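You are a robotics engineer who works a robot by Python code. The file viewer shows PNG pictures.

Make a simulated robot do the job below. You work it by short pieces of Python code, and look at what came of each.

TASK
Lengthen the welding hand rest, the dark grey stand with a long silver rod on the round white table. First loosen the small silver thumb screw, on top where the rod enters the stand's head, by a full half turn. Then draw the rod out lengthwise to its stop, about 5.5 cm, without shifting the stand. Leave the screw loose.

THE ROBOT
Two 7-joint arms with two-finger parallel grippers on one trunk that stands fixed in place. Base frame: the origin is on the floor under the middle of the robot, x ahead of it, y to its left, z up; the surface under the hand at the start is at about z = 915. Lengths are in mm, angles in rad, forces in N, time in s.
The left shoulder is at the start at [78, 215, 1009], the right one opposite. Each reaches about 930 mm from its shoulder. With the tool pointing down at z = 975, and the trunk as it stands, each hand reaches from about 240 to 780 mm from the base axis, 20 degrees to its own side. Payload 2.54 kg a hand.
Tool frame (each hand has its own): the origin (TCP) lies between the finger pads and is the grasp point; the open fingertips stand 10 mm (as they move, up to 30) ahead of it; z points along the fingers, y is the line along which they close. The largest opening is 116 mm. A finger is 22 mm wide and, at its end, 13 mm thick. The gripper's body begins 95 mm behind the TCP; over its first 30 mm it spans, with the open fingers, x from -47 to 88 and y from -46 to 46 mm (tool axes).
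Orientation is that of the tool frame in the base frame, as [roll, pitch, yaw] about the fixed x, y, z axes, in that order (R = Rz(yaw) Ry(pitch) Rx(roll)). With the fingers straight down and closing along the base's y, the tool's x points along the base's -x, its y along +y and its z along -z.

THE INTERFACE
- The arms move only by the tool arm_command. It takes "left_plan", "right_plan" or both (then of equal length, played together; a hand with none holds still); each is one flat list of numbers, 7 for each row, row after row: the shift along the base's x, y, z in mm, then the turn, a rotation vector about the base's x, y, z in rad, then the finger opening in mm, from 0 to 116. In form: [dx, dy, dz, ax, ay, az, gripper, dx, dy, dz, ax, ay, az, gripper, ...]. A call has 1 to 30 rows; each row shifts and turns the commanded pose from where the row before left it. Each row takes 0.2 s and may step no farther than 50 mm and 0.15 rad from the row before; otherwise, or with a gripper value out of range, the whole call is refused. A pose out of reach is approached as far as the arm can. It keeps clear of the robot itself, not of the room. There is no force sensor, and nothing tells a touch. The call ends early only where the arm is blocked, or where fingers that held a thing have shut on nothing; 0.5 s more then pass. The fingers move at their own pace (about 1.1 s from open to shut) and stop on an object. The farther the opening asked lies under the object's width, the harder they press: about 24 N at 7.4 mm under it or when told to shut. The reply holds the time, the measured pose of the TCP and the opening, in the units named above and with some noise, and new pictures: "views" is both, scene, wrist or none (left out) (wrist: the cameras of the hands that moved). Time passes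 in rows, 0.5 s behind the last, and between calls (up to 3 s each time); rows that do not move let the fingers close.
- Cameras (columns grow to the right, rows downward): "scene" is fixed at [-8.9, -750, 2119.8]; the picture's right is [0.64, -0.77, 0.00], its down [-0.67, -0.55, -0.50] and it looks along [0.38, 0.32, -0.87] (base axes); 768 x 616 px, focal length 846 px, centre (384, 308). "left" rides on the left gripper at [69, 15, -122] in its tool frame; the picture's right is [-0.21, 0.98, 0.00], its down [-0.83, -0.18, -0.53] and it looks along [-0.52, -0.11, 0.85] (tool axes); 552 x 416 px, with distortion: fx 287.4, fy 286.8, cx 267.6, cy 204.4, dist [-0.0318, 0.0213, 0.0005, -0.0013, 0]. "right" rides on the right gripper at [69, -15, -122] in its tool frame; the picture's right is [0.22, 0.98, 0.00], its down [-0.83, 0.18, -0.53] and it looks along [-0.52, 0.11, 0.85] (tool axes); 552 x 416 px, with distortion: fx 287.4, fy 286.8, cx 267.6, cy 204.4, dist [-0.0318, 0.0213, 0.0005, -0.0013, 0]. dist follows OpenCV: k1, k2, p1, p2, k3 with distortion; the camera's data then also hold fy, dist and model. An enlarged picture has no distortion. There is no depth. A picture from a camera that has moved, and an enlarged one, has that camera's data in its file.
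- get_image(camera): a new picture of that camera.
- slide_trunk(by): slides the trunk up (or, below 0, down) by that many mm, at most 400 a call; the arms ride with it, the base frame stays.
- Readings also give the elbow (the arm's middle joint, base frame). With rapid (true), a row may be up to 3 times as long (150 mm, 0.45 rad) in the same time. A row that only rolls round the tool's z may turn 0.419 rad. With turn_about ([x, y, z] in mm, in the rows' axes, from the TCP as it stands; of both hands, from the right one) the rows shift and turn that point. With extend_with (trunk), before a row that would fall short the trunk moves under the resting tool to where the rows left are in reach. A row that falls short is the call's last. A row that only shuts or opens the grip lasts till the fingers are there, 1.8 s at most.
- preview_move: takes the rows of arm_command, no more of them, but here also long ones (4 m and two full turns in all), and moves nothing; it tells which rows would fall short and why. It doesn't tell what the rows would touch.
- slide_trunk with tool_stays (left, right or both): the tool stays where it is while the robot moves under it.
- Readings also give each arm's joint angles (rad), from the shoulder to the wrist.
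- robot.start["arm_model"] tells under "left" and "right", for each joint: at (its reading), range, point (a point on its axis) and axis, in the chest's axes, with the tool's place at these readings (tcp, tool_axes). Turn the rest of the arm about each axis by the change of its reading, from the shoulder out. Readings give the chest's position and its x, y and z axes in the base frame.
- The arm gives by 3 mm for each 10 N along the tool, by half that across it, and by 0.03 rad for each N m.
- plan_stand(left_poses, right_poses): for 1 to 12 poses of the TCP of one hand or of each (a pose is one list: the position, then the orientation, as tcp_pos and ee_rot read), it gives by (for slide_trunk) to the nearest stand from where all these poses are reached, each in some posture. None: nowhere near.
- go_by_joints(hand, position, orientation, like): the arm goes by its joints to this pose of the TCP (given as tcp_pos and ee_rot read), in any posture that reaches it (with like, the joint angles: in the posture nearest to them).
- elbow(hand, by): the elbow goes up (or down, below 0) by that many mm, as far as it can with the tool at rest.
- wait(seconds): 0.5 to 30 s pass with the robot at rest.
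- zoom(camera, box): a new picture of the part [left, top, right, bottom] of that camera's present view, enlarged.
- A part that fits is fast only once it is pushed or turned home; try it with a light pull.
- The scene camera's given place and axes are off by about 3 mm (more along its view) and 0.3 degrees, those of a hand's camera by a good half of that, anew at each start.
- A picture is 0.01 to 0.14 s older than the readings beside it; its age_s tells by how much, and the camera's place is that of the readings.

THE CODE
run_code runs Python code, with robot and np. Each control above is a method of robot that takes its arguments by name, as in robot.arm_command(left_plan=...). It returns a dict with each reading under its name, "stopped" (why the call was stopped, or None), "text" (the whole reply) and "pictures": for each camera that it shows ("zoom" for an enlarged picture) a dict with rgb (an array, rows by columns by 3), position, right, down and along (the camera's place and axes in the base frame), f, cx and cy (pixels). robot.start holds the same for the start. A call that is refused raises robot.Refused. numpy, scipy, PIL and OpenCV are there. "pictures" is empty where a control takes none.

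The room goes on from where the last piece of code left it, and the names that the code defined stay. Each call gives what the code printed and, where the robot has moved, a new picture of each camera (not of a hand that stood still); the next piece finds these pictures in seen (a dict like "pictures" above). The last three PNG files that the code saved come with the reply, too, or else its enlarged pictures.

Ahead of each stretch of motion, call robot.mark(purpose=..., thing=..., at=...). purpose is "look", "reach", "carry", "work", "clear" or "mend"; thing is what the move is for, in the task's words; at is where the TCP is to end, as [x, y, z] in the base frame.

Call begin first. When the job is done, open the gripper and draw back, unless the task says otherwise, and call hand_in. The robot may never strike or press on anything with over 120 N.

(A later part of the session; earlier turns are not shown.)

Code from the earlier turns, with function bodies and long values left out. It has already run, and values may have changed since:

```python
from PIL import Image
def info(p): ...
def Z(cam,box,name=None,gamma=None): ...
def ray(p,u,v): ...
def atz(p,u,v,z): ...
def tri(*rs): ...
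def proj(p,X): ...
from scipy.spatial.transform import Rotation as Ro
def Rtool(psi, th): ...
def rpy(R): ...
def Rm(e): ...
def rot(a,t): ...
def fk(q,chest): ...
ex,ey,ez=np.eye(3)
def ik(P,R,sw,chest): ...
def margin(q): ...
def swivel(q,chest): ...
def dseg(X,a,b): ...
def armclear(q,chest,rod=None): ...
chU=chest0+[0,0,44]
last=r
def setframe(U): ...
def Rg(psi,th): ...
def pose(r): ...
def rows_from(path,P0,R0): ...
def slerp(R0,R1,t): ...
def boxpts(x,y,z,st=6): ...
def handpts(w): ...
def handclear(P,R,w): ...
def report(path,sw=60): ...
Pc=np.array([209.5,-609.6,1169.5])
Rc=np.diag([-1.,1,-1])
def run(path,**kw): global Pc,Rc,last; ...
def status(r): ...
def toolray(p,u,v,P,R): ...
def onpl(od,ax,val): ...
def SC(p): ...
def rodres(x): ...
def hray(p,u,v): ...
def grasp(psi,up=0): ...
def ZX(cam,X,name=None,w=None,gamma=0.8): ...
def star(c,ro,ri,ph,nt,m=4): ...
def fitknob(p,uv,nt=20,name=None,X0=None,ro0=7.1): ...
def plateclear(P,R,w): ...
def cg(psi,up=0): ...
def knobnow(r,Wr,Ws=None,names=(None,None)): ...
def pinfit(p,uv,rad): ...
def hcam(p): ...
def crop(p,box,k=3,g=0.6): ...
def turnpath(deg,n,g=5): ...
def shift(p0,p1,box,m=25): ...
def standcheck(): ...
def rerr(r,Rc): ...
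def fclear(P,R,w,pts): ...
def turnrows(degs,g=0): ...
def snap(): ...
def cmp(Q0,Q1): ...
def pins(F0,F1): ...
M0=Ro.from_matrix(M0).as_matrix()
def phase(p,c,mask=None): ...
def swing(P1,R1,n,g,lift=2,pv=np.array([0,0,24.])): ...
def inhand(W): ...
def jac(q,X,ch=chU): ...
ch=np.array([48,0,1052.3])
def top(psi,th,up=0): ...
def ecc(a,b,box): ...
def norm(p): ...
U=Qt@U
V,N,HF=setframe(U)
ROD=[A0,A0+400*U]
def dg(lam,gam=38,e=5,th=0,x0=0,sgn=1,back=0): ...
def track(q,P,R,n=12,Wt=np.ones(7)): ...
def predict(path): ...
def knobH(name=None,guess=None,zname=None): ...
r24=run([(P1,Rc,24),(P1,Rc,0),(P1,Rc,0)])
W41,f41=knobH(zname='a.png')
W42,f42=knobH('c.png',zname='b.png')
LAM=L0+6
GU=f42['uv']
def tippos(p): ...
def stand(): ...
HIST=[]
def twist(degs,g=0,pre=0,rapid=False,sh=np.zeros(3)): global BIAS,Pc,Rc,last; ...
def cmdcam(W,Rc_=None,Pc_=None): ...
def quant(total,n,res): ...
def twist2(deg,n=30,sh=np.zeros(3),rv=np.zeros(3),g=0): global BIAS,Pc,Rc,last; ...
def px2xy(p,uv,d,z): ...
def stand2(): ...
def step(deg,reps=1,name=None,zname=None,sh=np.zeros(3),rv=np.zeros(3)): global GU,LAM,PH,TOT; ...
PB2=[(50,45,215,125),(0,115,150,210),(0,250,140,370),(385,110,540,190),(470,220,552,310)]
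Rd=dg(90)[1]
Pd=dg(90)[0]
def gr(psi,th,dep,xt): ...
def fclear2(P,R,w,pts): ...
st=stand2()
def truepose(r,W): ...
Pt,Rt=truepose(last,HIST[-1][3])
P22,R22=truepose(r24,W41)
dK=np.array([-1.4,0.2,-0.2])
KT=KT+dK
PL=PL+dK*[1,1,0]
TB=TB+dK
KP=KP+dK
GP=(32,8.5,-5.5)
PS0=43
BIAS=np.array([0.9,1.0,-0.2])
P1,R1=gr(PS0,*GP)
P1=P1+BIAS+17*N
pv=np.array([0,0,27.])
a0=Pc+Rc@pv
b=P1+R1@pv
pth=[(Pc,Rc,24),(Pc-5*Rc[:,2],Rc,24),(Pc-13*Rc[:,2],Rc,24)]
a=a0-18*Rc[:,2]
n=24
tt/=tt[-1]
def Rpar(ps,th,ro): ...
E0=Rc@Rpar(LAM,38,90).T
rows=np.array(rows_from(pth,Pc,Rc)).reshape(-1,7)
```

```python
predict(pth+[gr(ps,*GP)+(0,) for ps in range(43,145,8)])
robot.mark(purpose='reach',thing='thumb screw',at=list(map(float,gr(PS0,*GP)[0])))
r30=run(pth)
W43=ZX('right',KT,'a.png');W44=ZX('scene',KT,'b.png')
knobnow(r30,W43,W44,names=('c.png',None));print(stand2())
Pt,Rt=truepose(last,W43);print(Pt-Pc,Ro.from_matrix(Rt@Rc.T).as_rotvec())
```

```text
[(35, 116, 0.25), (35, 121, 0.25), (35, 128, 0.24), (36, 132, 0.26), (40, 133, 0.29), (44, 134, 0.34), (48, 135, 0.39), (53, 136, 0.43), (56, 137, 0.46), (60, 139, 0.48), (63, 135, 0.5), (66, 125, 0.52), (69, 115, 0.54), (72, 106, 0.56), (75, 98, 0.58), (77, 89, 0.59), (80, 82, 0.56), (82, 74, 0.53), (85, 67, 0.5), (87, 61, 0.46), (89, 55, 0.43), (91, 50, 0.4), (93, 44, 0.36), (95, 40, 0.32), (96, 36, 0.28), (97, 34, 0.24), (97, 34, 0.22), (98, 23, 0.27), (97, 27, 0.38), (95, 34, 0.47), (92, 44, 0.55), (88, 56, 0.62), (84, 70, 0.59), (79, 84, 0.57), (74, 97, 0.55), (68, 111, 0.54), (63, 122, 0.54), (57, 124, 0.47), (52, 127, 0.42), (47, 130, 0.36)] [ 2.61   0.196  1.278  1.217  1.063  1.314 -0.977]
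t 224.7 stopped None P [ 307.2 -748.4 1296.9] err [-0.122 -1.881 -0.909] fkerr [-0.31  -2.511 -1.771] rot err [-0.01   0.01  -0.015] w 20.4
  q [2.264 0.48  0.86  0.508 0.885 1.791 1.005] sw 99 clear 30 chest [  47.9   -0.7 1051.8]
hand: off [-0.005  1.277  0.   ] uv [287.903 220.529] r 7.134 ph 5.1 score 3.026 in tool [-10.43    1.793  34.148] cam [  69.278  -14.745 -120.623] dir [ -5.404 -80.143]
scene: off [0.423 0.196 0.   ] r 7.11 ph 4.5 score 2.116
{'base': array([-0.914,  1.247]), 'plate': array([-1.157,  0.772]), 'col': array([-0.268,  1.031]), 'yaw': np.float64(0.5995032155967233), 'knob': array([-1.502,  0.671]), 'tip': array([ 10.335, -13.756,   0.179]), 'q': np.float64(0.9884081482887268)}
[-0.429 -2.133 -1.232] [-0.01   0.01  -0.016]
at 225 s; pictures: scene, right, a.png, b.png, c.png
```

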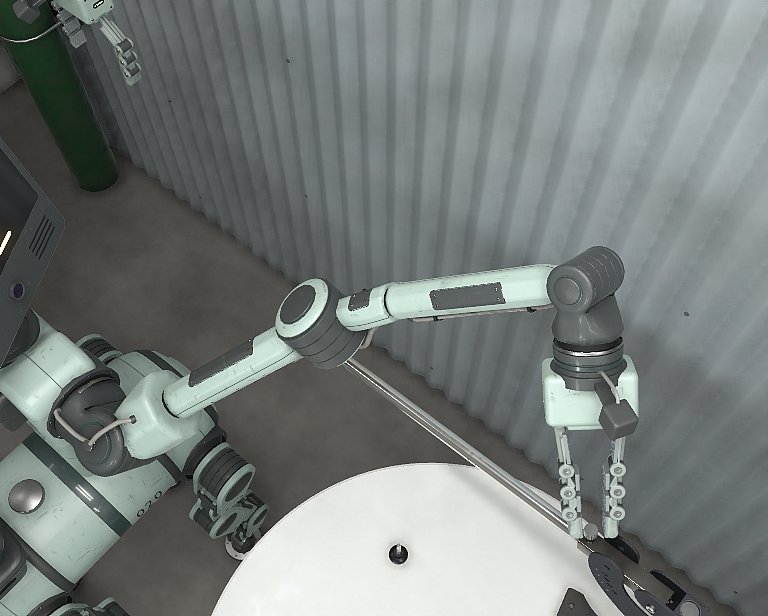

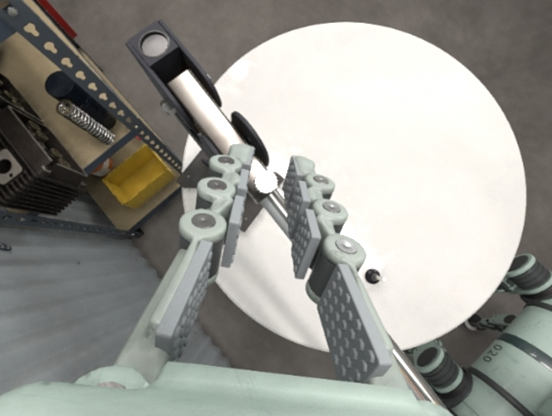

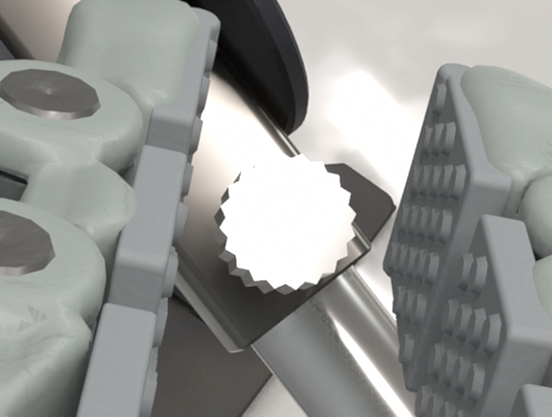

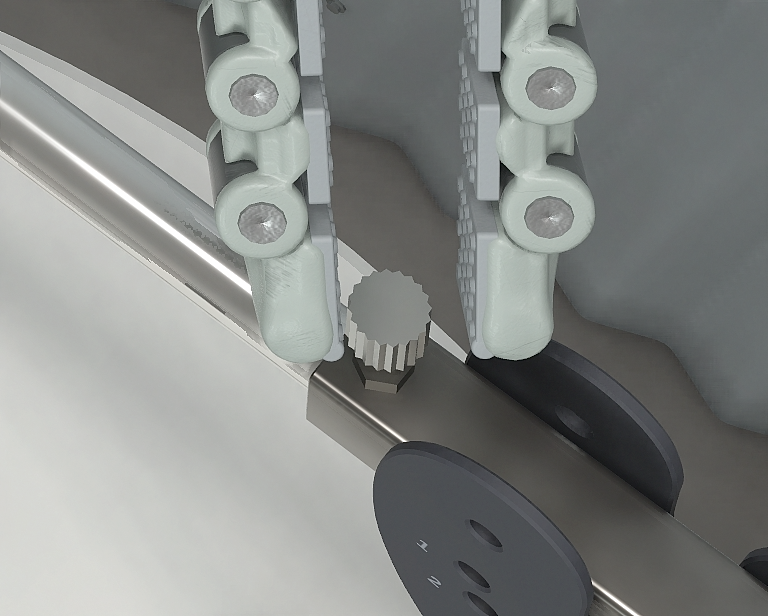

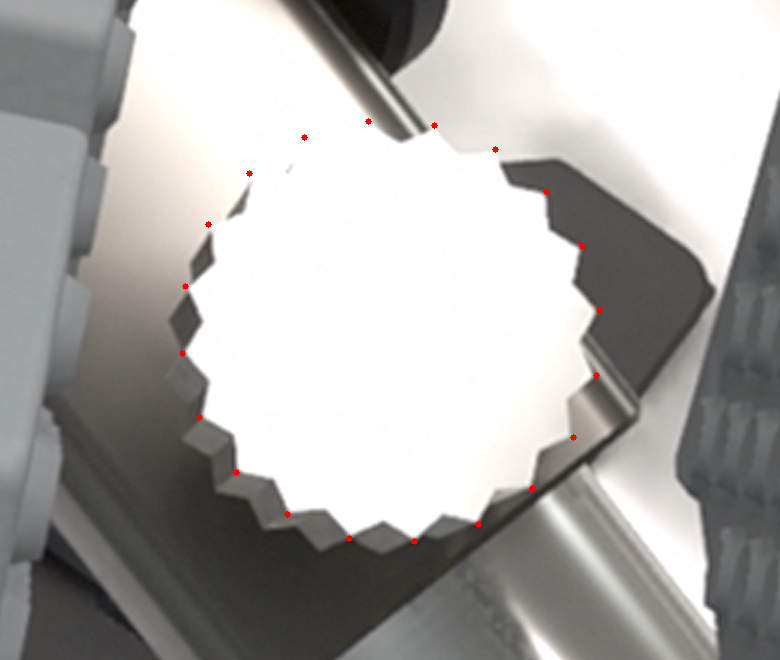

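```python
Pc,Rc=Pt.copy(),Rt.copy();BIAS=np.zeros(3)
q=track(np.array(last['right_joint angles']),*gr(PS0,*GP));p,R,pts,axs=fk(q,ch)
X=ROD[0]+np.linspace(0,1,200)[:,None]*(ROD[1]-ROD[0]);d=X-pts[3];ax=d@axs[3];rad=np.linalg.norm(d-ax[:,None]*axs[3],axis=1)
print(last['right_elbow'],pts[3],ROD[1],'elbow gap',np.hypot(np.maximum(abs(ax)-40,0),np.maximum(rad-40,0)).min()-8,'forearm axis',dseg(X,pts[3],pts[5]).min(),dseg(X,pts[4],pts[5]).min())
Z('scene',[250,250,410,378],'a.png',0.8)
f=fitknob(W43,proj(W43,KT)[0]);fs=fitknob(SC(W44),proj(SC(W44),KT)[0])
a=pinfit(W44,(262,222),32);b=pinfit(W44,(548,216),32)
pa=onpl(toolray(SC(W44),*a[0],Pc,Rc),0,14);pb=onpl(toolray(SC(W44),*b[0],Pc,Rc),0,14);print(pa,pb)
o,d=toolray(SC(W44),*fs['uv'],Pc,Rc);o=o-((pa+pb)/2-np.array([14,0.6,-1.0]))
kk=tri((o,d),ray(hcam(W43),*f['uv']));print(kk,'model',Rc.T@(KT-Pc))
```

```text
[302.6, -390.5, 1256.6] [ 317.543 -380.962 1247.199] [ 328.52  -370.235 1143.351] elbow gap 38.799257008705034 forearm axis 99.58197798322823 154.865373166034
[14.    22.773  1.232] [ 14.    -22.833   1.549]
(array([-9.343,  1.315, 30.97 ]), [0.0468603883522799, 0.046860388352305375]) model [-9.786  0.774 34.115]
at 225 s; pictures: a.png
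```

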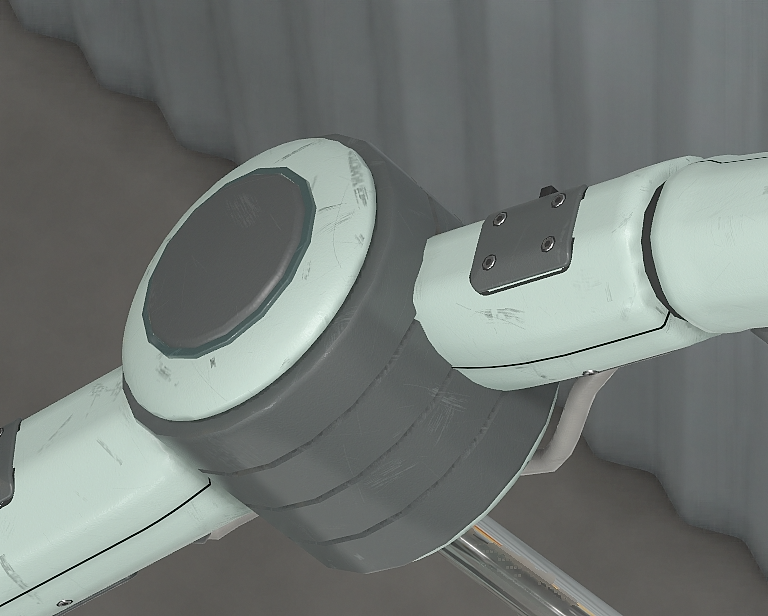

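```python
dK=0.5*V+0.4*U;KT=KT+dK;PL=PL+dK*[1,1,0];KP=KP+dK;TB=TB+dK
P1,R1=gr(PS0,*GP)
r31=run([(Pc+(P1-Pc)*t,slerp(Rc,R1,t),20) for t in (0.25,0.6,0.87,1)]);LAM=PS0
BX=[220,141,312,210]
W45=Z('right',BX,'a.png',0.8);W46=ZX('scene',KT,'b.png')
f=fitknob(W45,proj(W45,KT)[0]);f=fitknob(W45,f['uv']);k=onpl(ray(hcam(W45),*f['uv']),2,21);print(f,k,Rc.T@(KT-Pc));print(stand2())
```

```text
t 225.8 stopped None P [ 307.1 -751.3 1282.3] err [ 0.42  -0.547  0.991] fkerr [ 0.383 -0.589 -0.849] rot err [ 0.    -0.006  0.002] w 20.4
  q [2.215 0.452 0.885 0.618 0.904 1.745 0.962] sw 99 clear 22 chest [  47.8   -0.5 1051.8]
{'c': array([ 299.186, -760.449, 1264.509]), 'uv': array([289.926, 213.113]), 'r': np.float64(7.135), 'ph': np.float64(4.8), 'score': np.float64(3.231)} [-0.704  0.8   21.   ] [-0.996 -0.    21.292]
{'base': array([-0.914,  1.247]), 'plate': array([-1.16 ,  0.773]), 'col': array([-0.267,  1.03 ]), 'yaw': np.float64(0.6025145176709692), 'knob': array([-1.507,  0.673]), 'tip': array([-27.326,  49.661,   0.367]), 'q': np.float64(0.9883041977882385)}
at 226 s; pictures: scene, right, a.png, b.png
```

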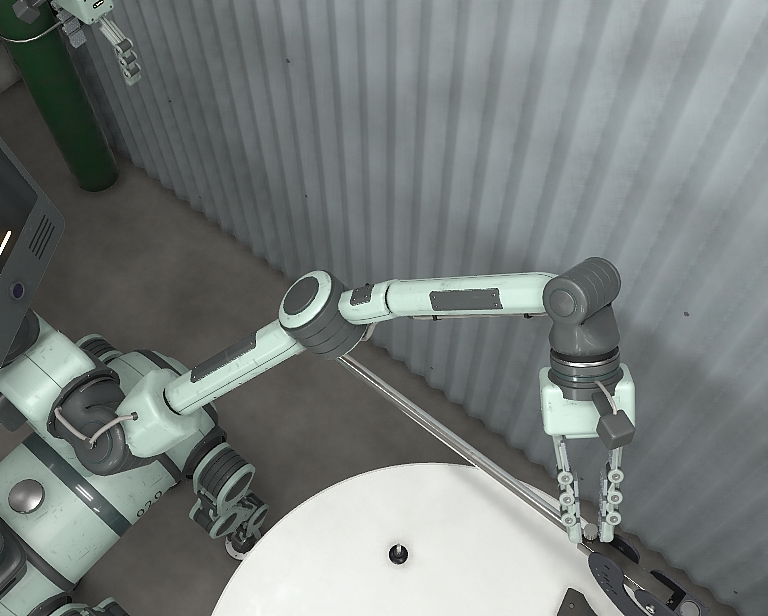

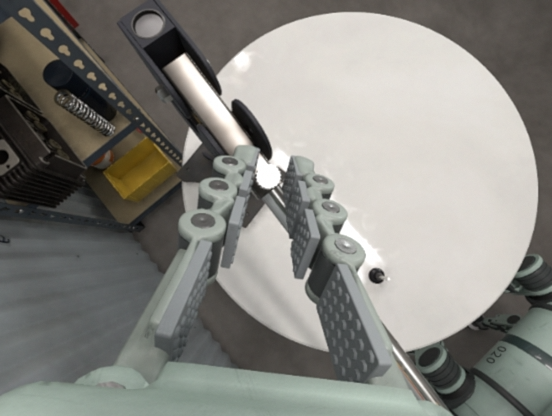

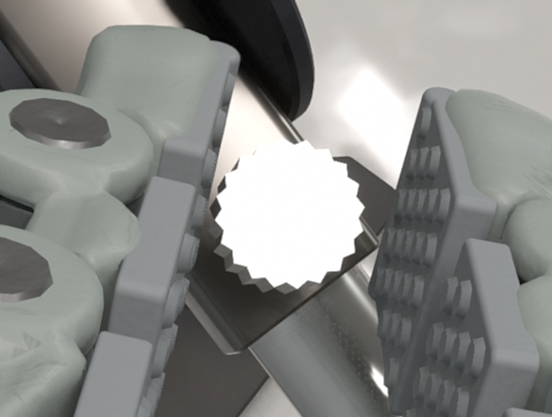

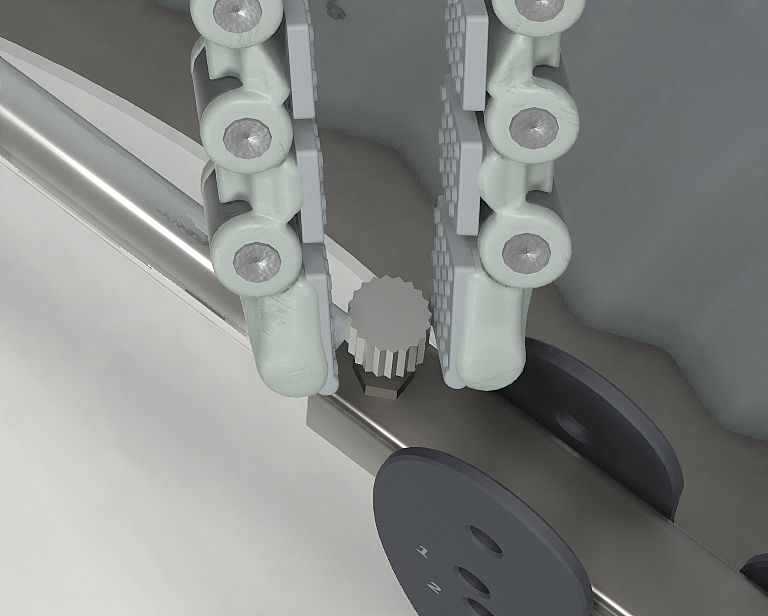

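```python
robot.mark(purpose='work',thing='thumb screw',at=list(map(float,gr(140,*GP)[0])))
r32=run([(Pc,Rc,0),(Pc,Rc,0)])
def newgrip():
    global RREF,PREF,GU,PHS,SLIP,WREF
    RREF,PREF=Rc.copy(),Pc-BIAS;WREF=Z('right',BX);f=fitknob(WREF,GU);f=fitknob(cmdcam(WREF,RREF,PREF),f['uv']);GU=f['uv'];PHS=f['ph'];SLIP=0;print('grip',f)
GU=f['uv'];PH=4.85;TOT=22.6;newgrip()
def step(deg,reps=1,name=None,zname=None,sh=np.zeros(3),rv=np.zeros(3)):
    global LAM,TOT,PH,GU,PHS,SLIP
    t0=last['time']
    for i in range(reps):
        r=twist2(deg,sh=sh*(i==0),rv=rv/reps);LAM+=deg
        if r['stopped']: break
    W=Z('right',BX,zname,0.8);f=fitknob(W,GU,name=name);fc=fitknob(cmdcam(W,RREF,PREF),f['uv'])
    GU=f['uv'];d=(f['ph']-PH+3)%18-3;PH=f['ph'];TOT+=d;st=stand2();q=np.array(r['right_joint angles']);e=rerr(r,Rc)
    s_=(PHS-fc['ph']+6)%18-6;PHS=fc['ph'];SLIP+=s_
    print('t %.0f lam %.1f +%.1f (%.2f/s) slip %.1f/%.1f tot %.1f sc %.1f uv %s fk %s re %s | base %s knob %s yaw %.2f tip %s q %.2f | sw %.0f cl %.0f'%(r['time'],LAM,d,d/(r['time']-t0),s_,SLIP,TOT,f['score'],f['uv'].round(0),(fk(q,ch)[0]-Pc).round(1),(500*(e[0]+e[1])).round(0),st['base'].round(1),st['knob'].round(1),st['yaw'],st['tip'].round(1) if st['tip'][2]>0.7 else '-',st['q'],np.degrees(swivel(q,ch)),armclear(q,ch)),r['stopped'] or '')
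    HIST.append((r['time'],LAM,TOT,W));f['slip']=s_
    return d,f,st,r
for dd in (0.9,0.9,1.2):
    d,f,st,r=step(dd,reps=3,name='c.png',zname='b.png')
    if r['stopped'] or f['score']<1.1 or np.linalg.norm(st['knob'])>3.5: break
```

```text
t 226.8 stopped None P [ 307.1 -751.2 1282.1] err [ 0.42  -0.447  0.791] fkerr [ 0.622  0.051 -0.396] rot err [ 0.001 -0.003 -0.002] w 13.0
  q [2.215 0.45  0.885 0.62  0.904 1.745 0.962] sw 99 clear 22 chest [  47.9   -0.7 1051.8]
grip {'c': array([ 297.692, -760.575, 1264.561]), 'uv': array([288.382, 213.231]), 'r': np.float64(7.121), 'ph': np.float64(5.0), 'score': np.float64(2.741)}
t 245 lam 45.7 +1.9 (0.10/s) slip 0.9/0.9 tot 24.5 sc 2.6 uv [289. 214.] fk [ 0.3 -0.1 -1.2] re [-0.  4. -6.] | base [-0.9  1.3] knob [-1.5  0.8] yaw 0.59 tip - q 0.98 | sw 99 cl 22 
t 264 lam 48.4 +2.4 (0.13/s) slip 0.4/1.3 tot 26.9 sc 2.6 uv [288. 215.] fk [ 0.8  0.  -1.3] re [ 4.  6. -2.] | base [-1.   1.4] knob [-1.6  0.8] yaw 0.65 tip - q 0.98 | sw 99 cl 23 
t 282 lam 52.0 +3.8 (0.21/s) slip -0.5/0.8 tot 30.7 sc 2.5 uv [288. 217.] fk [ 0.8 -0.3 -1.3] re [ 4.  8. -6.] | base [-0.9  1.3] knob [-1.7  0.8] yaw 0.67 tip - q 0.98 | sw 98 cl 25
at 282 s; pictures: scene, right, b.png, c.png
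```

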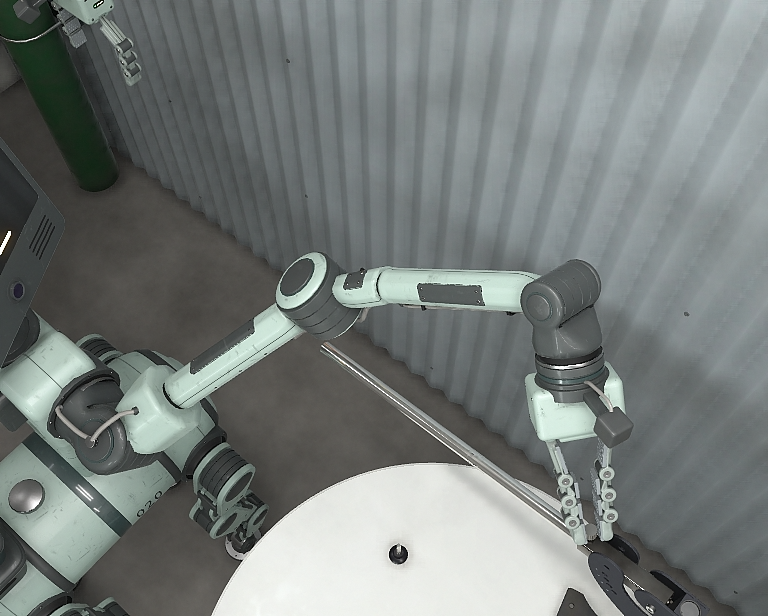

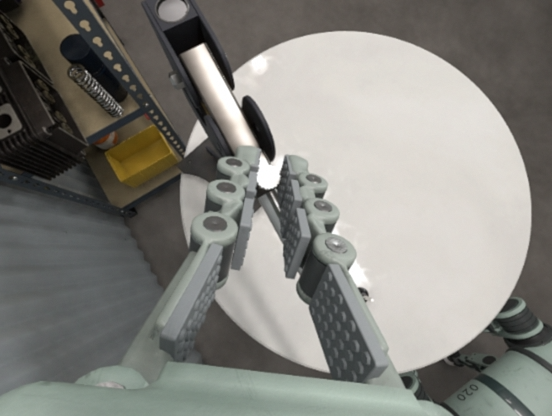

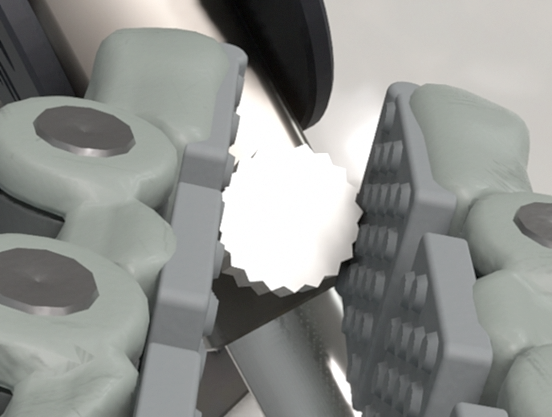

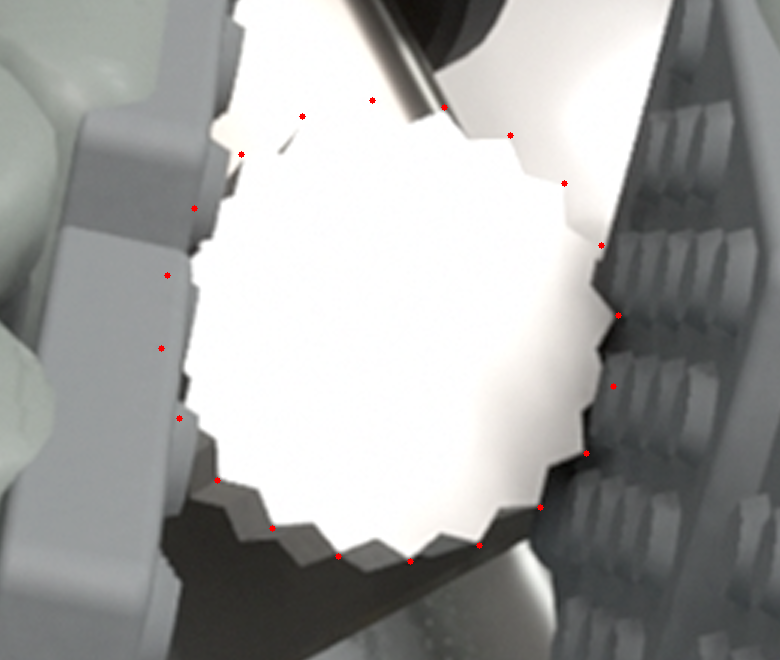

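```python
for dd in (1.7,1.7,2.2,2.2,3.0,3.0,4.5,7):
    d,f,st,r=step(dd,reps=1,name='c.png',zname='b.png')
    if r['stopped'] or f['score']<1.1 or np.linalg.norm(st['knob'])>3.5 or SLIP>2.8: break
```

```text
t 288 lam 53.7 +1.3 (0.21/s) slip 0.5/1.3 tot 32.0 sc 2.4 uv [288. 217.] fk [ 0.1 -0.2 -1. ] re [-4. 10. -4.] | base [-0.9  1.3] knob [-1.6  0.7] yaw 0.64 tip - q 0.98 | sw 98 cl 26 
t 295 lam 55.4 +1.7 (0.26/s) slip 0.1/1.4 tot 33.7 sc 2.5 uv [288. 217.] fk [ 0.5  0.2 -1. ] re [-1.  8. -2.] | base [-0.9  1.3] knob [-1.6  0.7] yaw 0.64 tip - q 0.98 | sw 98 cl 28 
t 301 lam 57.6 +2.1 (0.35/s) slip -0.2/1.2 tot 35.8 sc 2.4 uv [288. 218.] fk [-0.1  0.1 -1.3] re [-2.  7. -6.] | base [-0.9  1.3] knob [-1.6  0.7] yaw 0.66 tip - q 0.98 | sw 97 cl 30 
t 307 lam 59.8 +2.3 (0.36/s) slip -0.1/1.1 tot 38.1 sc 2.5 uv [288. 218.] fk [ 0.2  0.3 -0.8] re [ 4.  9. -8.] | base [-0.9  1.3] knob [-1.7  0.7] yaw 0.67 tip - q 0.97 | sw 96 cl 32 
t 313 lam 62.8 +3.5 (0.55/s) slip -0.1/1.0 tot 41.6 sc 2.4 uv [288. 218.] fk [ 0.5  0.  -0.8] re [ 1. 12.  0.] | base [-0.9  1.3] knob [-1.7  0.7] yaw 0.68 tip [-14.8  15.    0.8] q 0.97 | sw 95 cl 35 
t 320 lam 65.8 +3.3 (0.53/s) slip -0.3/0.7 tot 44.9 sc 2.3 uv [288. 219.] fk [ 0.2 -0.1 -1.6] re [ 0.  7. -2.] | base [-0.9  1.3] knob [-1.7  0.7] yaw 0.69 tip [-14.2  15.7   0.8] q 0.97 | sw 94 cl 39 
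t 326 lam 70.3 +4.5 (0.71/s) slip 0.0/0.7 tot 49.4 sc 2.3 uv [287. 220.] fk [-0.3 -0.2 -1.2] re [ 6.  5. -1.] | base [-0.9  1.3] knob [-1.8  0.7] yaw 0.71 tip [-14.6  16.    0.8] q 0.97 | sw 92 cl 45 
t 332 lam 77.3 +7.8 (1.22/s) slip -0.6/0.1 tot 57.2 sc 2.2 uv [287. 220.] fk [ 0.6 -0.2 -1.3] re [0. 6. 1.] | base [-0.9  1.3] knob [-1.8  0.7] yaw 0.73 tip [-14.6  17.3   0.8] q 0.97 | sw 89 cl 56
at 332 s; pictures: scene, right, b.png, c.png
```

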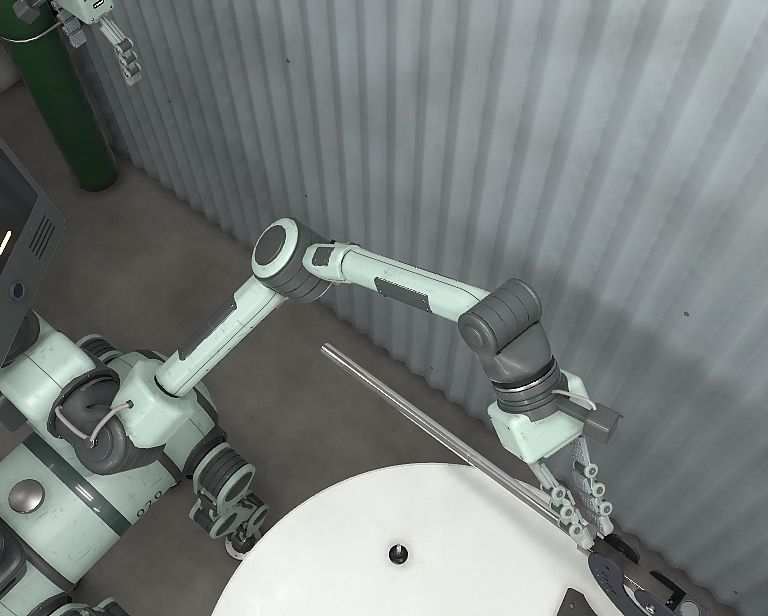

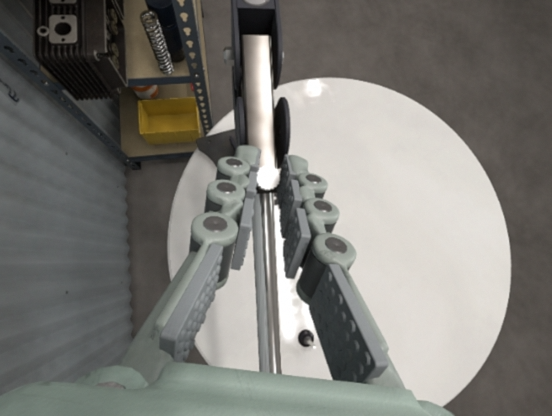

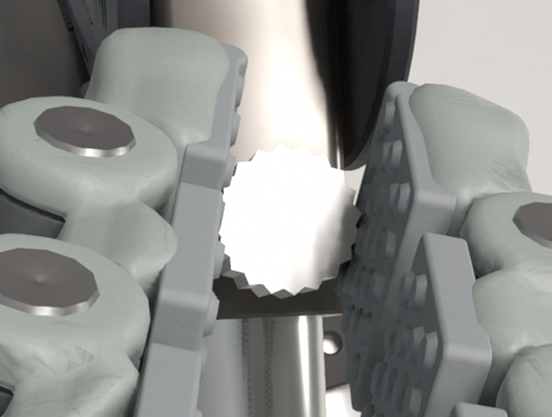

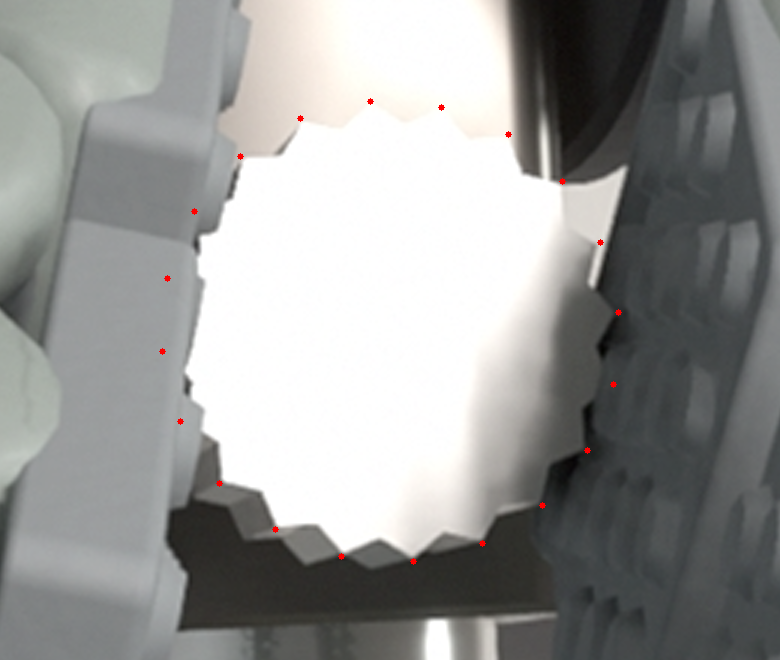

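```python
def stroke(deg,n,name=None,zname=None):
    global LAM,TOT,PH,GU,PHS,SLIP
    t=np.arange(n+1)/n;t=0.6*t+0.4*(3*t*t-2*t**3)
    r=twist(list(np.diff(t)*deg));LAM+=deg
    W=Z('right',BX,zname,0.8);f=fitknob(W,GU);f=fitknob(W,f['uv'],name=name);fc=fitknob(cmdcam(W,RREF,PREF),f['uv'])
    GU=f['uv'];d=(f['ph']-PH-deg+14)%18-14+deg;PH=f['ph'];TOT+=d;s_=(PHS-fc['ph']+4)%18-4;PHS=fc['ph'];SLIP+=s_
    print('>> lam %.1f +%.1f slip %.1f/%.1f tot %.1f'%(LAM,d,s_,SLIP,TOT),f);print(stand2());HIST.append((r['time'],LAM,TOT,W));return s_
s_=stroke(12,5,'c.png','b.png')
if abs(s_)<1.5: s_=stroke(45,14,'c.png','b.png')
W47=ZX('scene',KT,'a.png')
```

```text
t 333.6 stopped None P [ 300.  -747.5 1279. ] err [ 0.577 -0.55  -1.603] fkerr [ 0.026  0.288 -1.333] rot err [ 0.002  0.01  -0.007] w 13.0
  q [ 2.238  0.176  1.052  1.208  1.04   1.314 -0.047] sw 83 clear 75 chest [  47.9   -0.8 1051.8]
>> lam 89.3 +11.9 slip -0.3/-0.2 tot 69.1 {'c': array([ 298.278, -759.523, 1264.324]), 'uv': array([287.323, 219.961]), 'r': np.float64(6.981), 'ph': np.float64(15.3), 'score': np.float64(2.27)}
{'base': array([-0.911,  1.267]), 'plate': array([-1.384,  0.811]), 'col': array([-0.302,  1.095]), 'yaw': np.float64(0.7291708730561346), 'knob': array([-1.804,  0.701]), 'tip': array([-14.091,  17.585,   0.828]), 'q': np.float64(0.9706805348396301)}
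t 336.7 stopped None P [ 293.1 -749.  1280.5] err [ 1.291  0.298 -0.734] fkerr [ 0.562 -0.06  -2.171] rot err [-0.002  0.003  0.003] w 13.0
  q [ 2.566  0.178  1.255  1.246  1.082  1.293 -0.911] sw 51 clear 126 chest [  47.9   -0.7 1051.4]
>> lam 134.3 +46.0 slip -0.6/-0.8 tot 115.1 {'c': array([ 298.505, -760.054, 1264.435]), 'uv': array([286.416, 220.345]), 'r': np.float64(7.023), 'ph': np.float64(7.3), 'score': np.float64(2.35)}
{'base': array([-0.923,  1.309]), 'plate': array([-1.401,  0.812]), 'col': array([-0.311,  1.08 ]), 'yaw': np.float64(0.7347899666452649), 'knob': array([-1.825,  0.708]), 'tip': array([ 27.085, -15.068,   0.322]), 'q': np.float64(0.9705461263656616)}
at 337 s; pictures: scene, right, b.png, c.png, a.png
```

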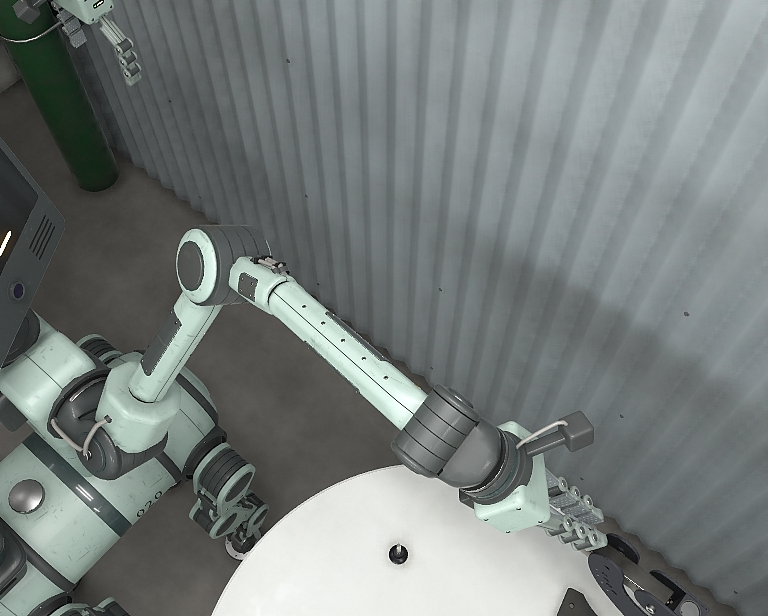

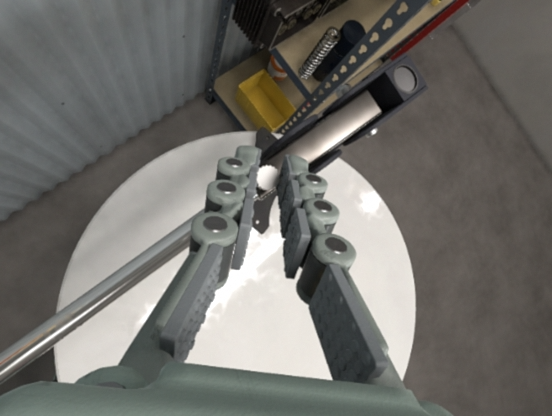

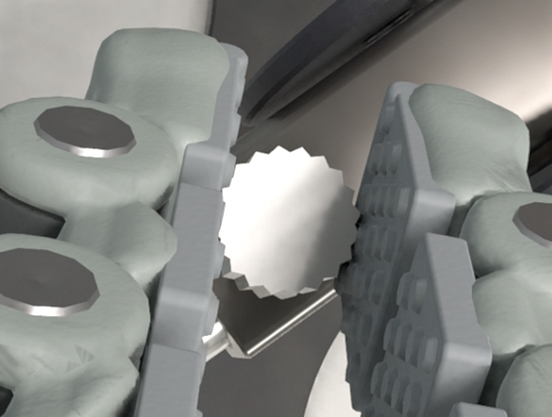

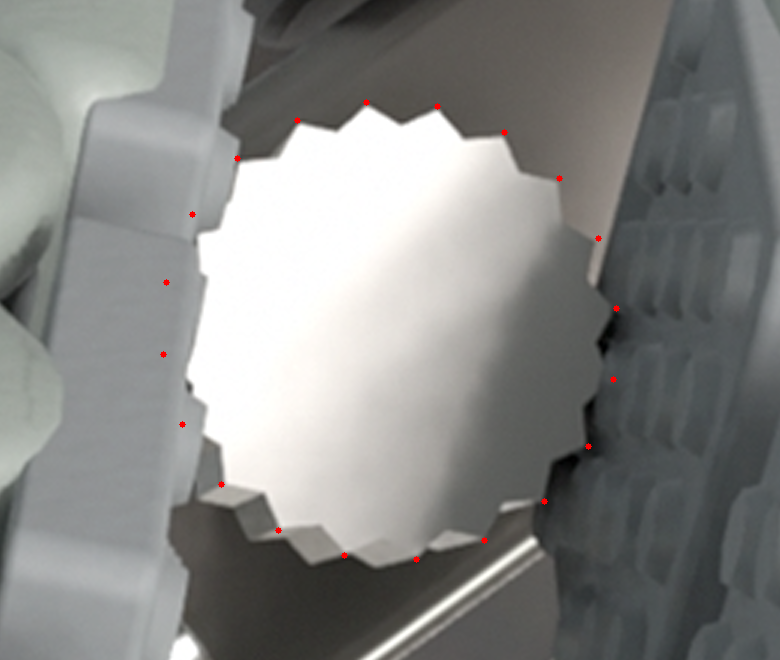

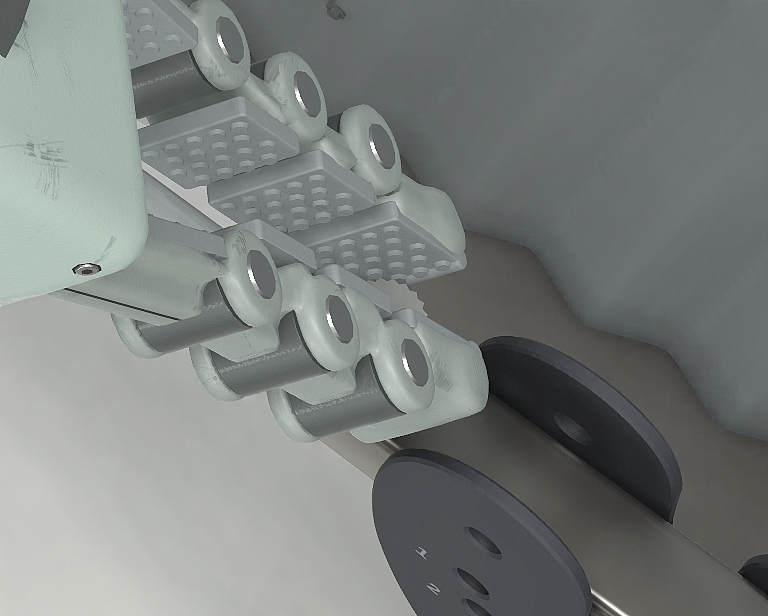

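```python
def arc(deg,n,g,sh=np.zeros(3),lift=0):
    C_=KT+BIAS-6*N;out=[]
    for i in range(1,n+1):
        t=i/n;t=0.6*t+0.4*(3*t*t-2*t**3);Q=rot(N,np.radians(deg*t));out.append((C_+Q@(Pc-C_)+sh*t+lift*N*np.sin(np.pi*t),Q@Rc,g))
    return out
pth=[(Pc,Rc,21)]+arc(-72,11,21,sh=1.0*N+np.array([-0.2,0,0]),lift=1.5)
predict(pth)
robot.mark(purpose='reach',thing='thumb screw',at=list(map(float,pth[-1][0])))
r33=run(pth);LAM-=72
W48=Z('right',BX,'a.png',0.8);W49=ZX('scene',KT,'b.png')
f=max((fitknob(W48,GU+d) for d in ([0,0],[8,0],[-8,0],[0,8],[0,-8])),key=lambda f:f['score']);f=fitknob(W48,f['uv']);k=onpl(ray(hcam(W48),*f['uv']),2,21.5);print(f,k,Rc.T@(KT-Pc));print(stand2())
print(fitknob(SC(W49),proj(SC(W49),KT)[0]),KT)
```

```text
[(51, 128, 0.4), (54, 127, 0.43), (57, 125, 0.47), (62, 124, 0.52), (67, 114, 0.54), (72, 102, 0.54), (77, 89, 0.56), (82, 75, 0.58), (86, 63, 0.61), (89, 52, 0.59), (92, 43, 0.54), (94, 37, 0.5)] [2.171 0.296 0.958 0.956 0.942 1.51  0.527]
t 340.0 stopped None P [ 305.  -746.4 1281.1] err [ 1.132  1.853 -0.732] fkerr [ 0.418  1.519 -1.682] rot err [ 0.003  0.014 -0.   ] w 20.8
  q [2.162 0.297 0.951 0.955 0.942 1.518 0.52 ] sw 95 clear 35 chest [  48.    -0.5 1051.4]
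{'c': array([ 298.893, -760.322, 1264.486]), 'uv': array([275.937, 205.889]), 'r': np.float64(7.041), 'ph': np.float64(7.5), 'score': np.float64(2.926)} [-0.5   -0.566 21.5  ] [-1.613 -0.172 22.082]
{'base': array([-0.911,  1.259]), 'plate': array([-1.409,  0.814]), 'col': array([-0.308,  1.095]), 'yaw': np.float64(0.7423469306392358), 'knob': array([-1.837,  0.704]), 'tip': array([-14.849,  18.215,   0.766]), 'q': np.float64(0.9698354005813599)}
{'c': array([ 297.335, -760.923, 1264.641]), 'uv': array([384.886, 316.096]), 'r': np.float64(7.058), 'ph': np.float64(7.7), 'score': np.float64(1.961)} [ 298.252 -761.04  1264.652]
at 340 s; pictures: scene, right, a.png, b.png
```

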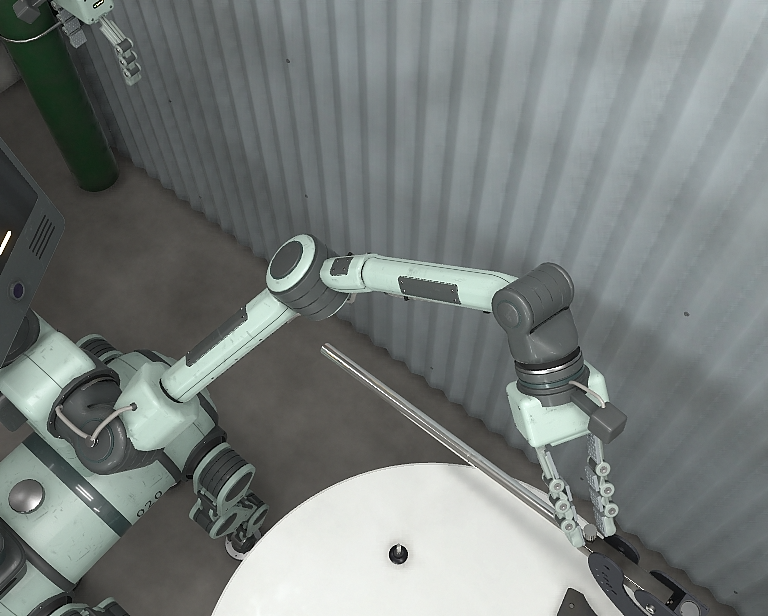

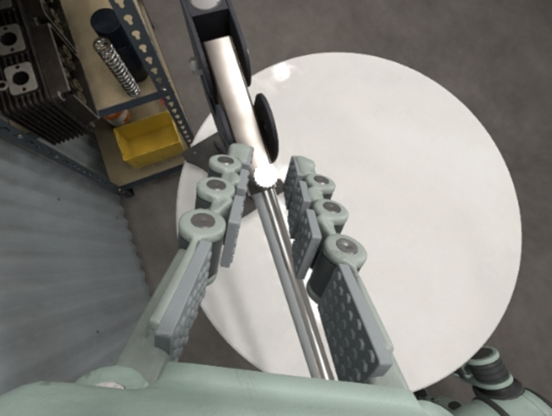

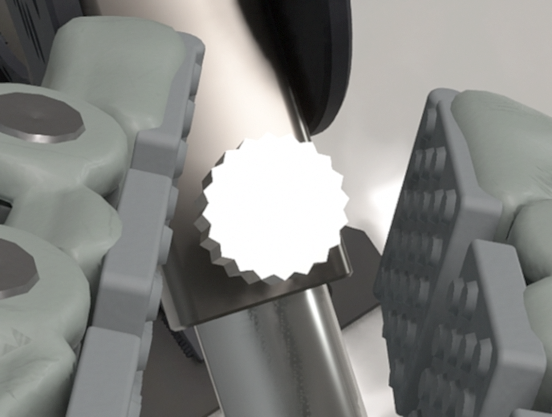

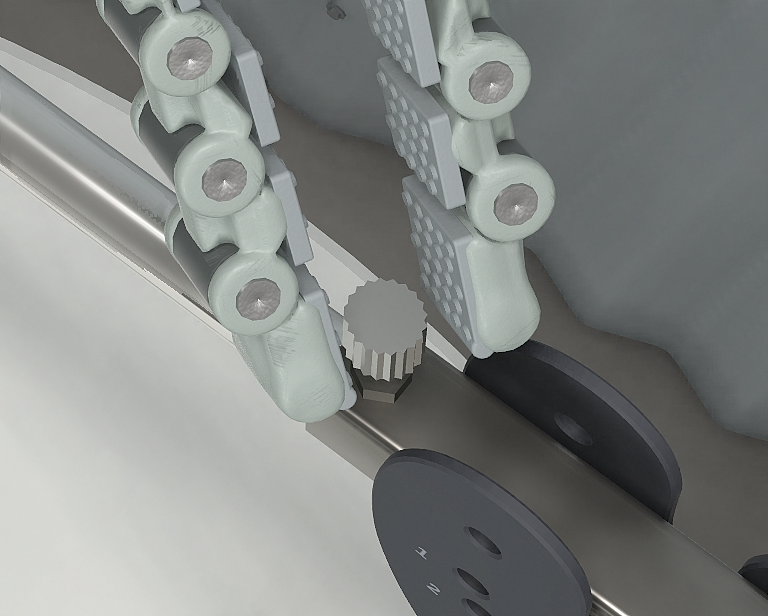

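```python
P1=Pc+Rc@np.array([0.7,-1.15,0.4])
robot.mark(purpose='work',thing='thumb screw',at=list(map(float,gr(142,*GP)[0])))
r34=run([(P1,Rc,21),(P1,Rc,0),(P1,Rc,0)])
BIAS=Pc+Rc@np.array([-1.3,0,21.8])-KT;print(BIAS)
GU=np.array([287.,217.]);newgrip();f=fitknob(WREF,GU);TOT+=(f['ph']-PH+9)%18-9;PH=f['ph'];print(TOT)
s_=stroke(80,20,'c.png','b.png')
W50=ZX('scene',KT,'a.png')
```

```text
t 341.3 stopped None P [ 303.8 -748.6 1281.4] err [-0.619  0.91  -0.728] fkerr [ 0.441  1.34  -1.187] rot err [0.002 0.013 0.001] w 13.0
  q [2.166 0.302 0.951 0.944 0.942 1.52  0.525] sw 95 clear 35 chest [  47.9   -0.4 1051.4]
[ 0.351 -1.178  0.696]
grip {'c': array([ 298.04 , -760.317, 1264.499]), 'uv': array([284.81, 220.27]), 'r': np.float64(7.027), 'ph': np.float64(7.7), 'score': np.float64(2.073)}
115.45000000000002
t 345.8 stopped None P [ 293.4 -750.8 1281.9] err [ 2.282  0.532 -0.837] fkerr [ 1.969  0.659 -1.664] rot err [-0.006 -0.002  0.   ] w 13.6
  q [ 2.623  0.208  1.285  1.199  1.068  1.33  -1.026] sw 46 clear 129 chest [  48.3   -0.5 1051.5]
>> lam 142.3 +82.8 slip -3.0/-3.0 tot 198.2 {'c': array([ 298.946, -761.742, 1264.792]), 'uv': array([280.938, 237.876]), 'r': np.float64(7.048), 'ph': np.float64(0.5), 'score': np.float64(2.186)}
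{'base': array([-0.789,  1.263]), 'plate': array([-1.286,  0.797]), 'col': array([-0.281,  1.057]), 'yaw': np.float64(0.6777499455639253), 'knob': array([-1.677,  0.696]), 'tip': array([ 43.319, -45.147,   0.405]), 'q': np.float64(0.9681368470191956)}
at 346 s; pictures: scene, right, b.png, c.png, a.png
```

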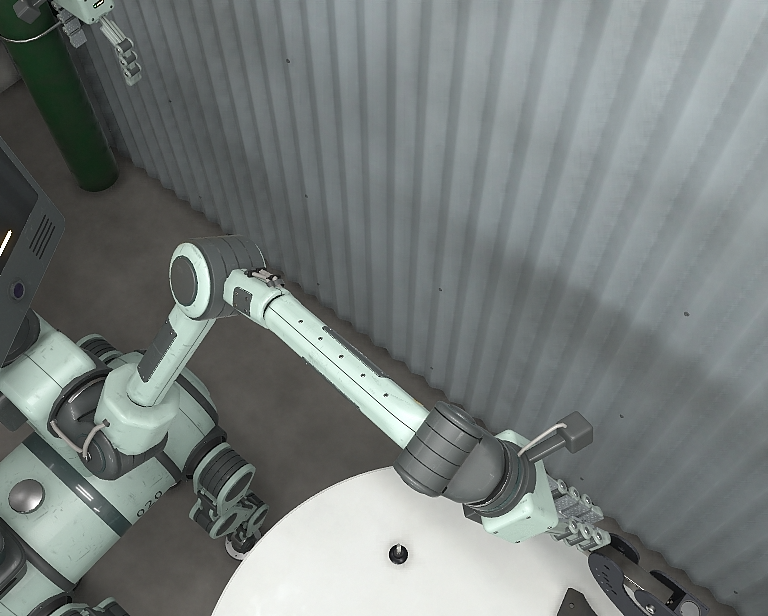

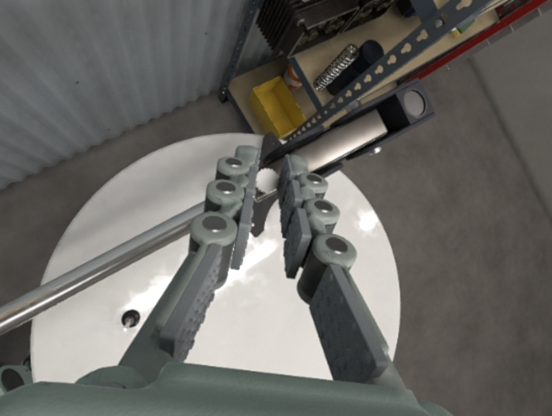

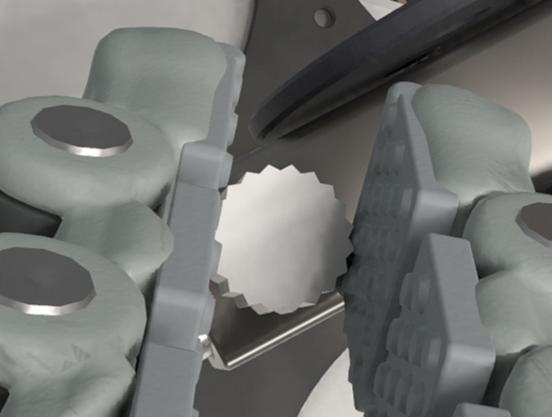

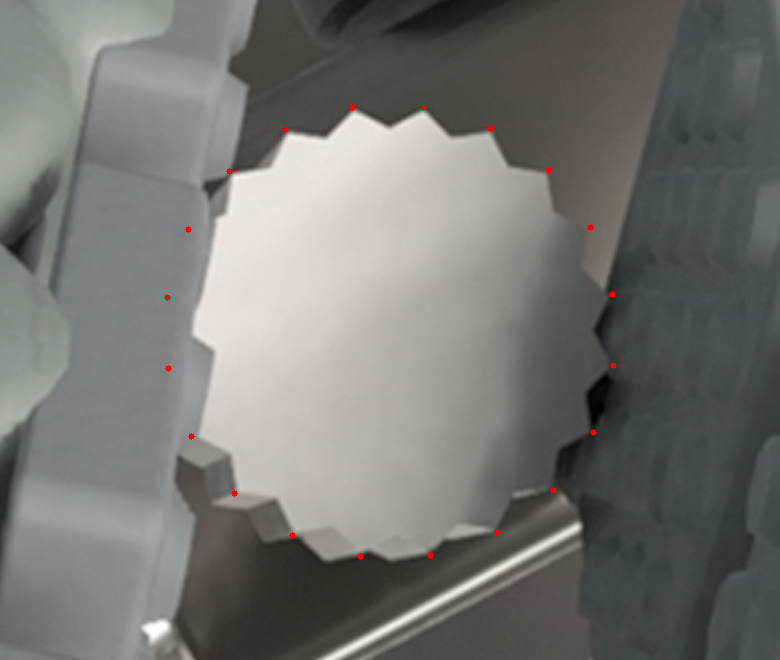

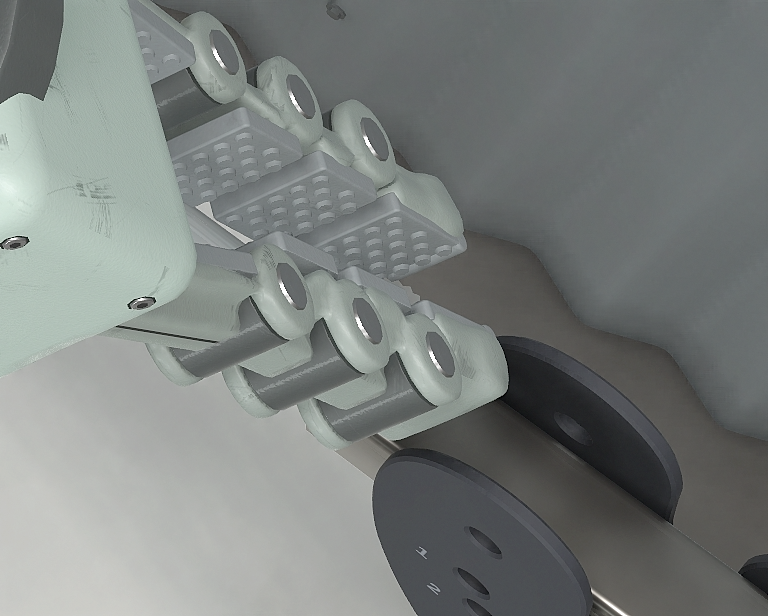

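```python
print('gap change px',[ecc(WREF['rgb'],HIST[-1][3]['rgb'],b)[0] for b in [(10,90,150,170),(0,230,120,330),(420,75,540,165)]])
KT=np.array([297.6,-760.8,1264.2])
U=rot(ez,np.radians(0.35))@U;V,N,HF=setframe(U);U=rot(V,-np.radians(0.33))@U;V,N,HF=setframe(U)
A0=KT-35.8*N+9.3*U;ROD=[A0,A0+400*U];print(U)
Pt,Rt=truepose(last,HIST[-1][3]);print(Pt-Pc,Ro.from_matrix(Rt@Rc.T).as_rotvec())
Pc=Pc+np.array([0.9,0.9,-1.1]);Rc=Rt;BIAS=np.zeros(3)
GR=np.array([0,0,16.]);Rr=Rg(90,27);Xg=A0+75*U;Pr=Xg-Rr@GR
pv=np.array([0,0,27.]);a0=Pc+Rc@pv;P1=Pr+32*N;b=P1+Rr@pv
pth=[(Pc,Rc,19.5),(Pc+5*N,Rc,19.5),(Pc+14*N,Rc,19.5)];a=a0+14*N;c=a+18*N+12*U
for t in (0.09,0.21,0.35,0.5,0.65,0.79,0.91,1.0):
    R=slerp(Rc,Rr,t);pth.append(((1-t)**2*a+2*t*(1-t)*(c+25*U*t)+t*t*b-R@pv,R,32))
print([round(min(fclear2(a_,b_,g,X) for X in (KP,PL)),1) for a_,b_,g in pth])
ROD=[A0,A0+458*U]
full=pth+[(Pr,Rr,32),(Pr+28*U,Rr,0),(Pr+56*U,Rr,0),(Pr+56*U+80*N,Rr,40)];predict(full)
print(robot.preview_move(right_plan=rows_from(full,Pc,Rc))['text'])
robot.mark(purpose='reach',thing='rod',at=list(map(float,Pr)))
r35=run(pth)
W51=ZX('right',KT,'a.png');W52=ZX('scene',KT,'b.png');knobnow(r35,W51,W52);print(stand2())
W53=Z('right',[170,90,370,240],'c.png',0.8)
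```

```text
gap change px [np.float32(-2.8554351), np.float32(-3.5738246), np.float32(2.5361545)]
[ 0.067  0.974 -0.217]
[ 2.189  0.323 -0.526] [-0.007 -0.001 -0.002]
[0.5, 2.2, 4.1, 9.0, 10.4, 14.2, 18.9, 27.3, 40.9, 54.3, 63.7]
[(46, 130, 0.34), (46, 135, 0.34), (46, 143, 0.33), (49, 145, 0.36), (53, 144, 0.41), (58, 135, 0.47), (64, 126, 0.47), (70, 116, 0.44), (75, 108, 0.41), (79, 100, 0.39), (82, 94, 0.38), (81, 84, 0.38), (83, 84, 0.3), (85, 84, 0.23), (87, 120, 0.25)] [ 2.219 -0.147  1.015  1.469  0.922  1.47  -0.082]
every row is in reach
t 348.9 stopped None P [ 305.2 -669.5 1254.4] err [ 1.294 -0.132 -0.119] fkerr [ 1.377 -0.929  0.5  ] rot err [ 0.005  0.005 -0.001] w 32.4
  q [ 2.203 -0.009  1.07   1.431  0.997  1.377 -0.108] sw 83 clear 92 chest [  47.9   -0.7 1051.5]
hand: off [-0.094  0.819 -0.   ] uv [279.258 120.889] r 7.06 ph 0.4 score 3.459 in tool [76.356  1.396 50.083] cam [  70.686  -13.854 -122.123] dir [ 113.344 -650.602]
scene: off [-0.038 -0.148  0.   ] r 7.06 ph 0.2 score 1.948
{'base': array([-0.812,  1.259]), 'plate': array([-1.283,  0.797]), 'col': array([-0.275,  1.07 ]), 'yaw': np.float64(0.6793484888040436), 'knob': array([-1.674,  0.691]), 'tip': array([-13.032,  18.593,   0.759]), 'q': np.float64(0.9679244756698608)}
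at 349 s; pictures: scene, right, a.png, b.png, c.png
```

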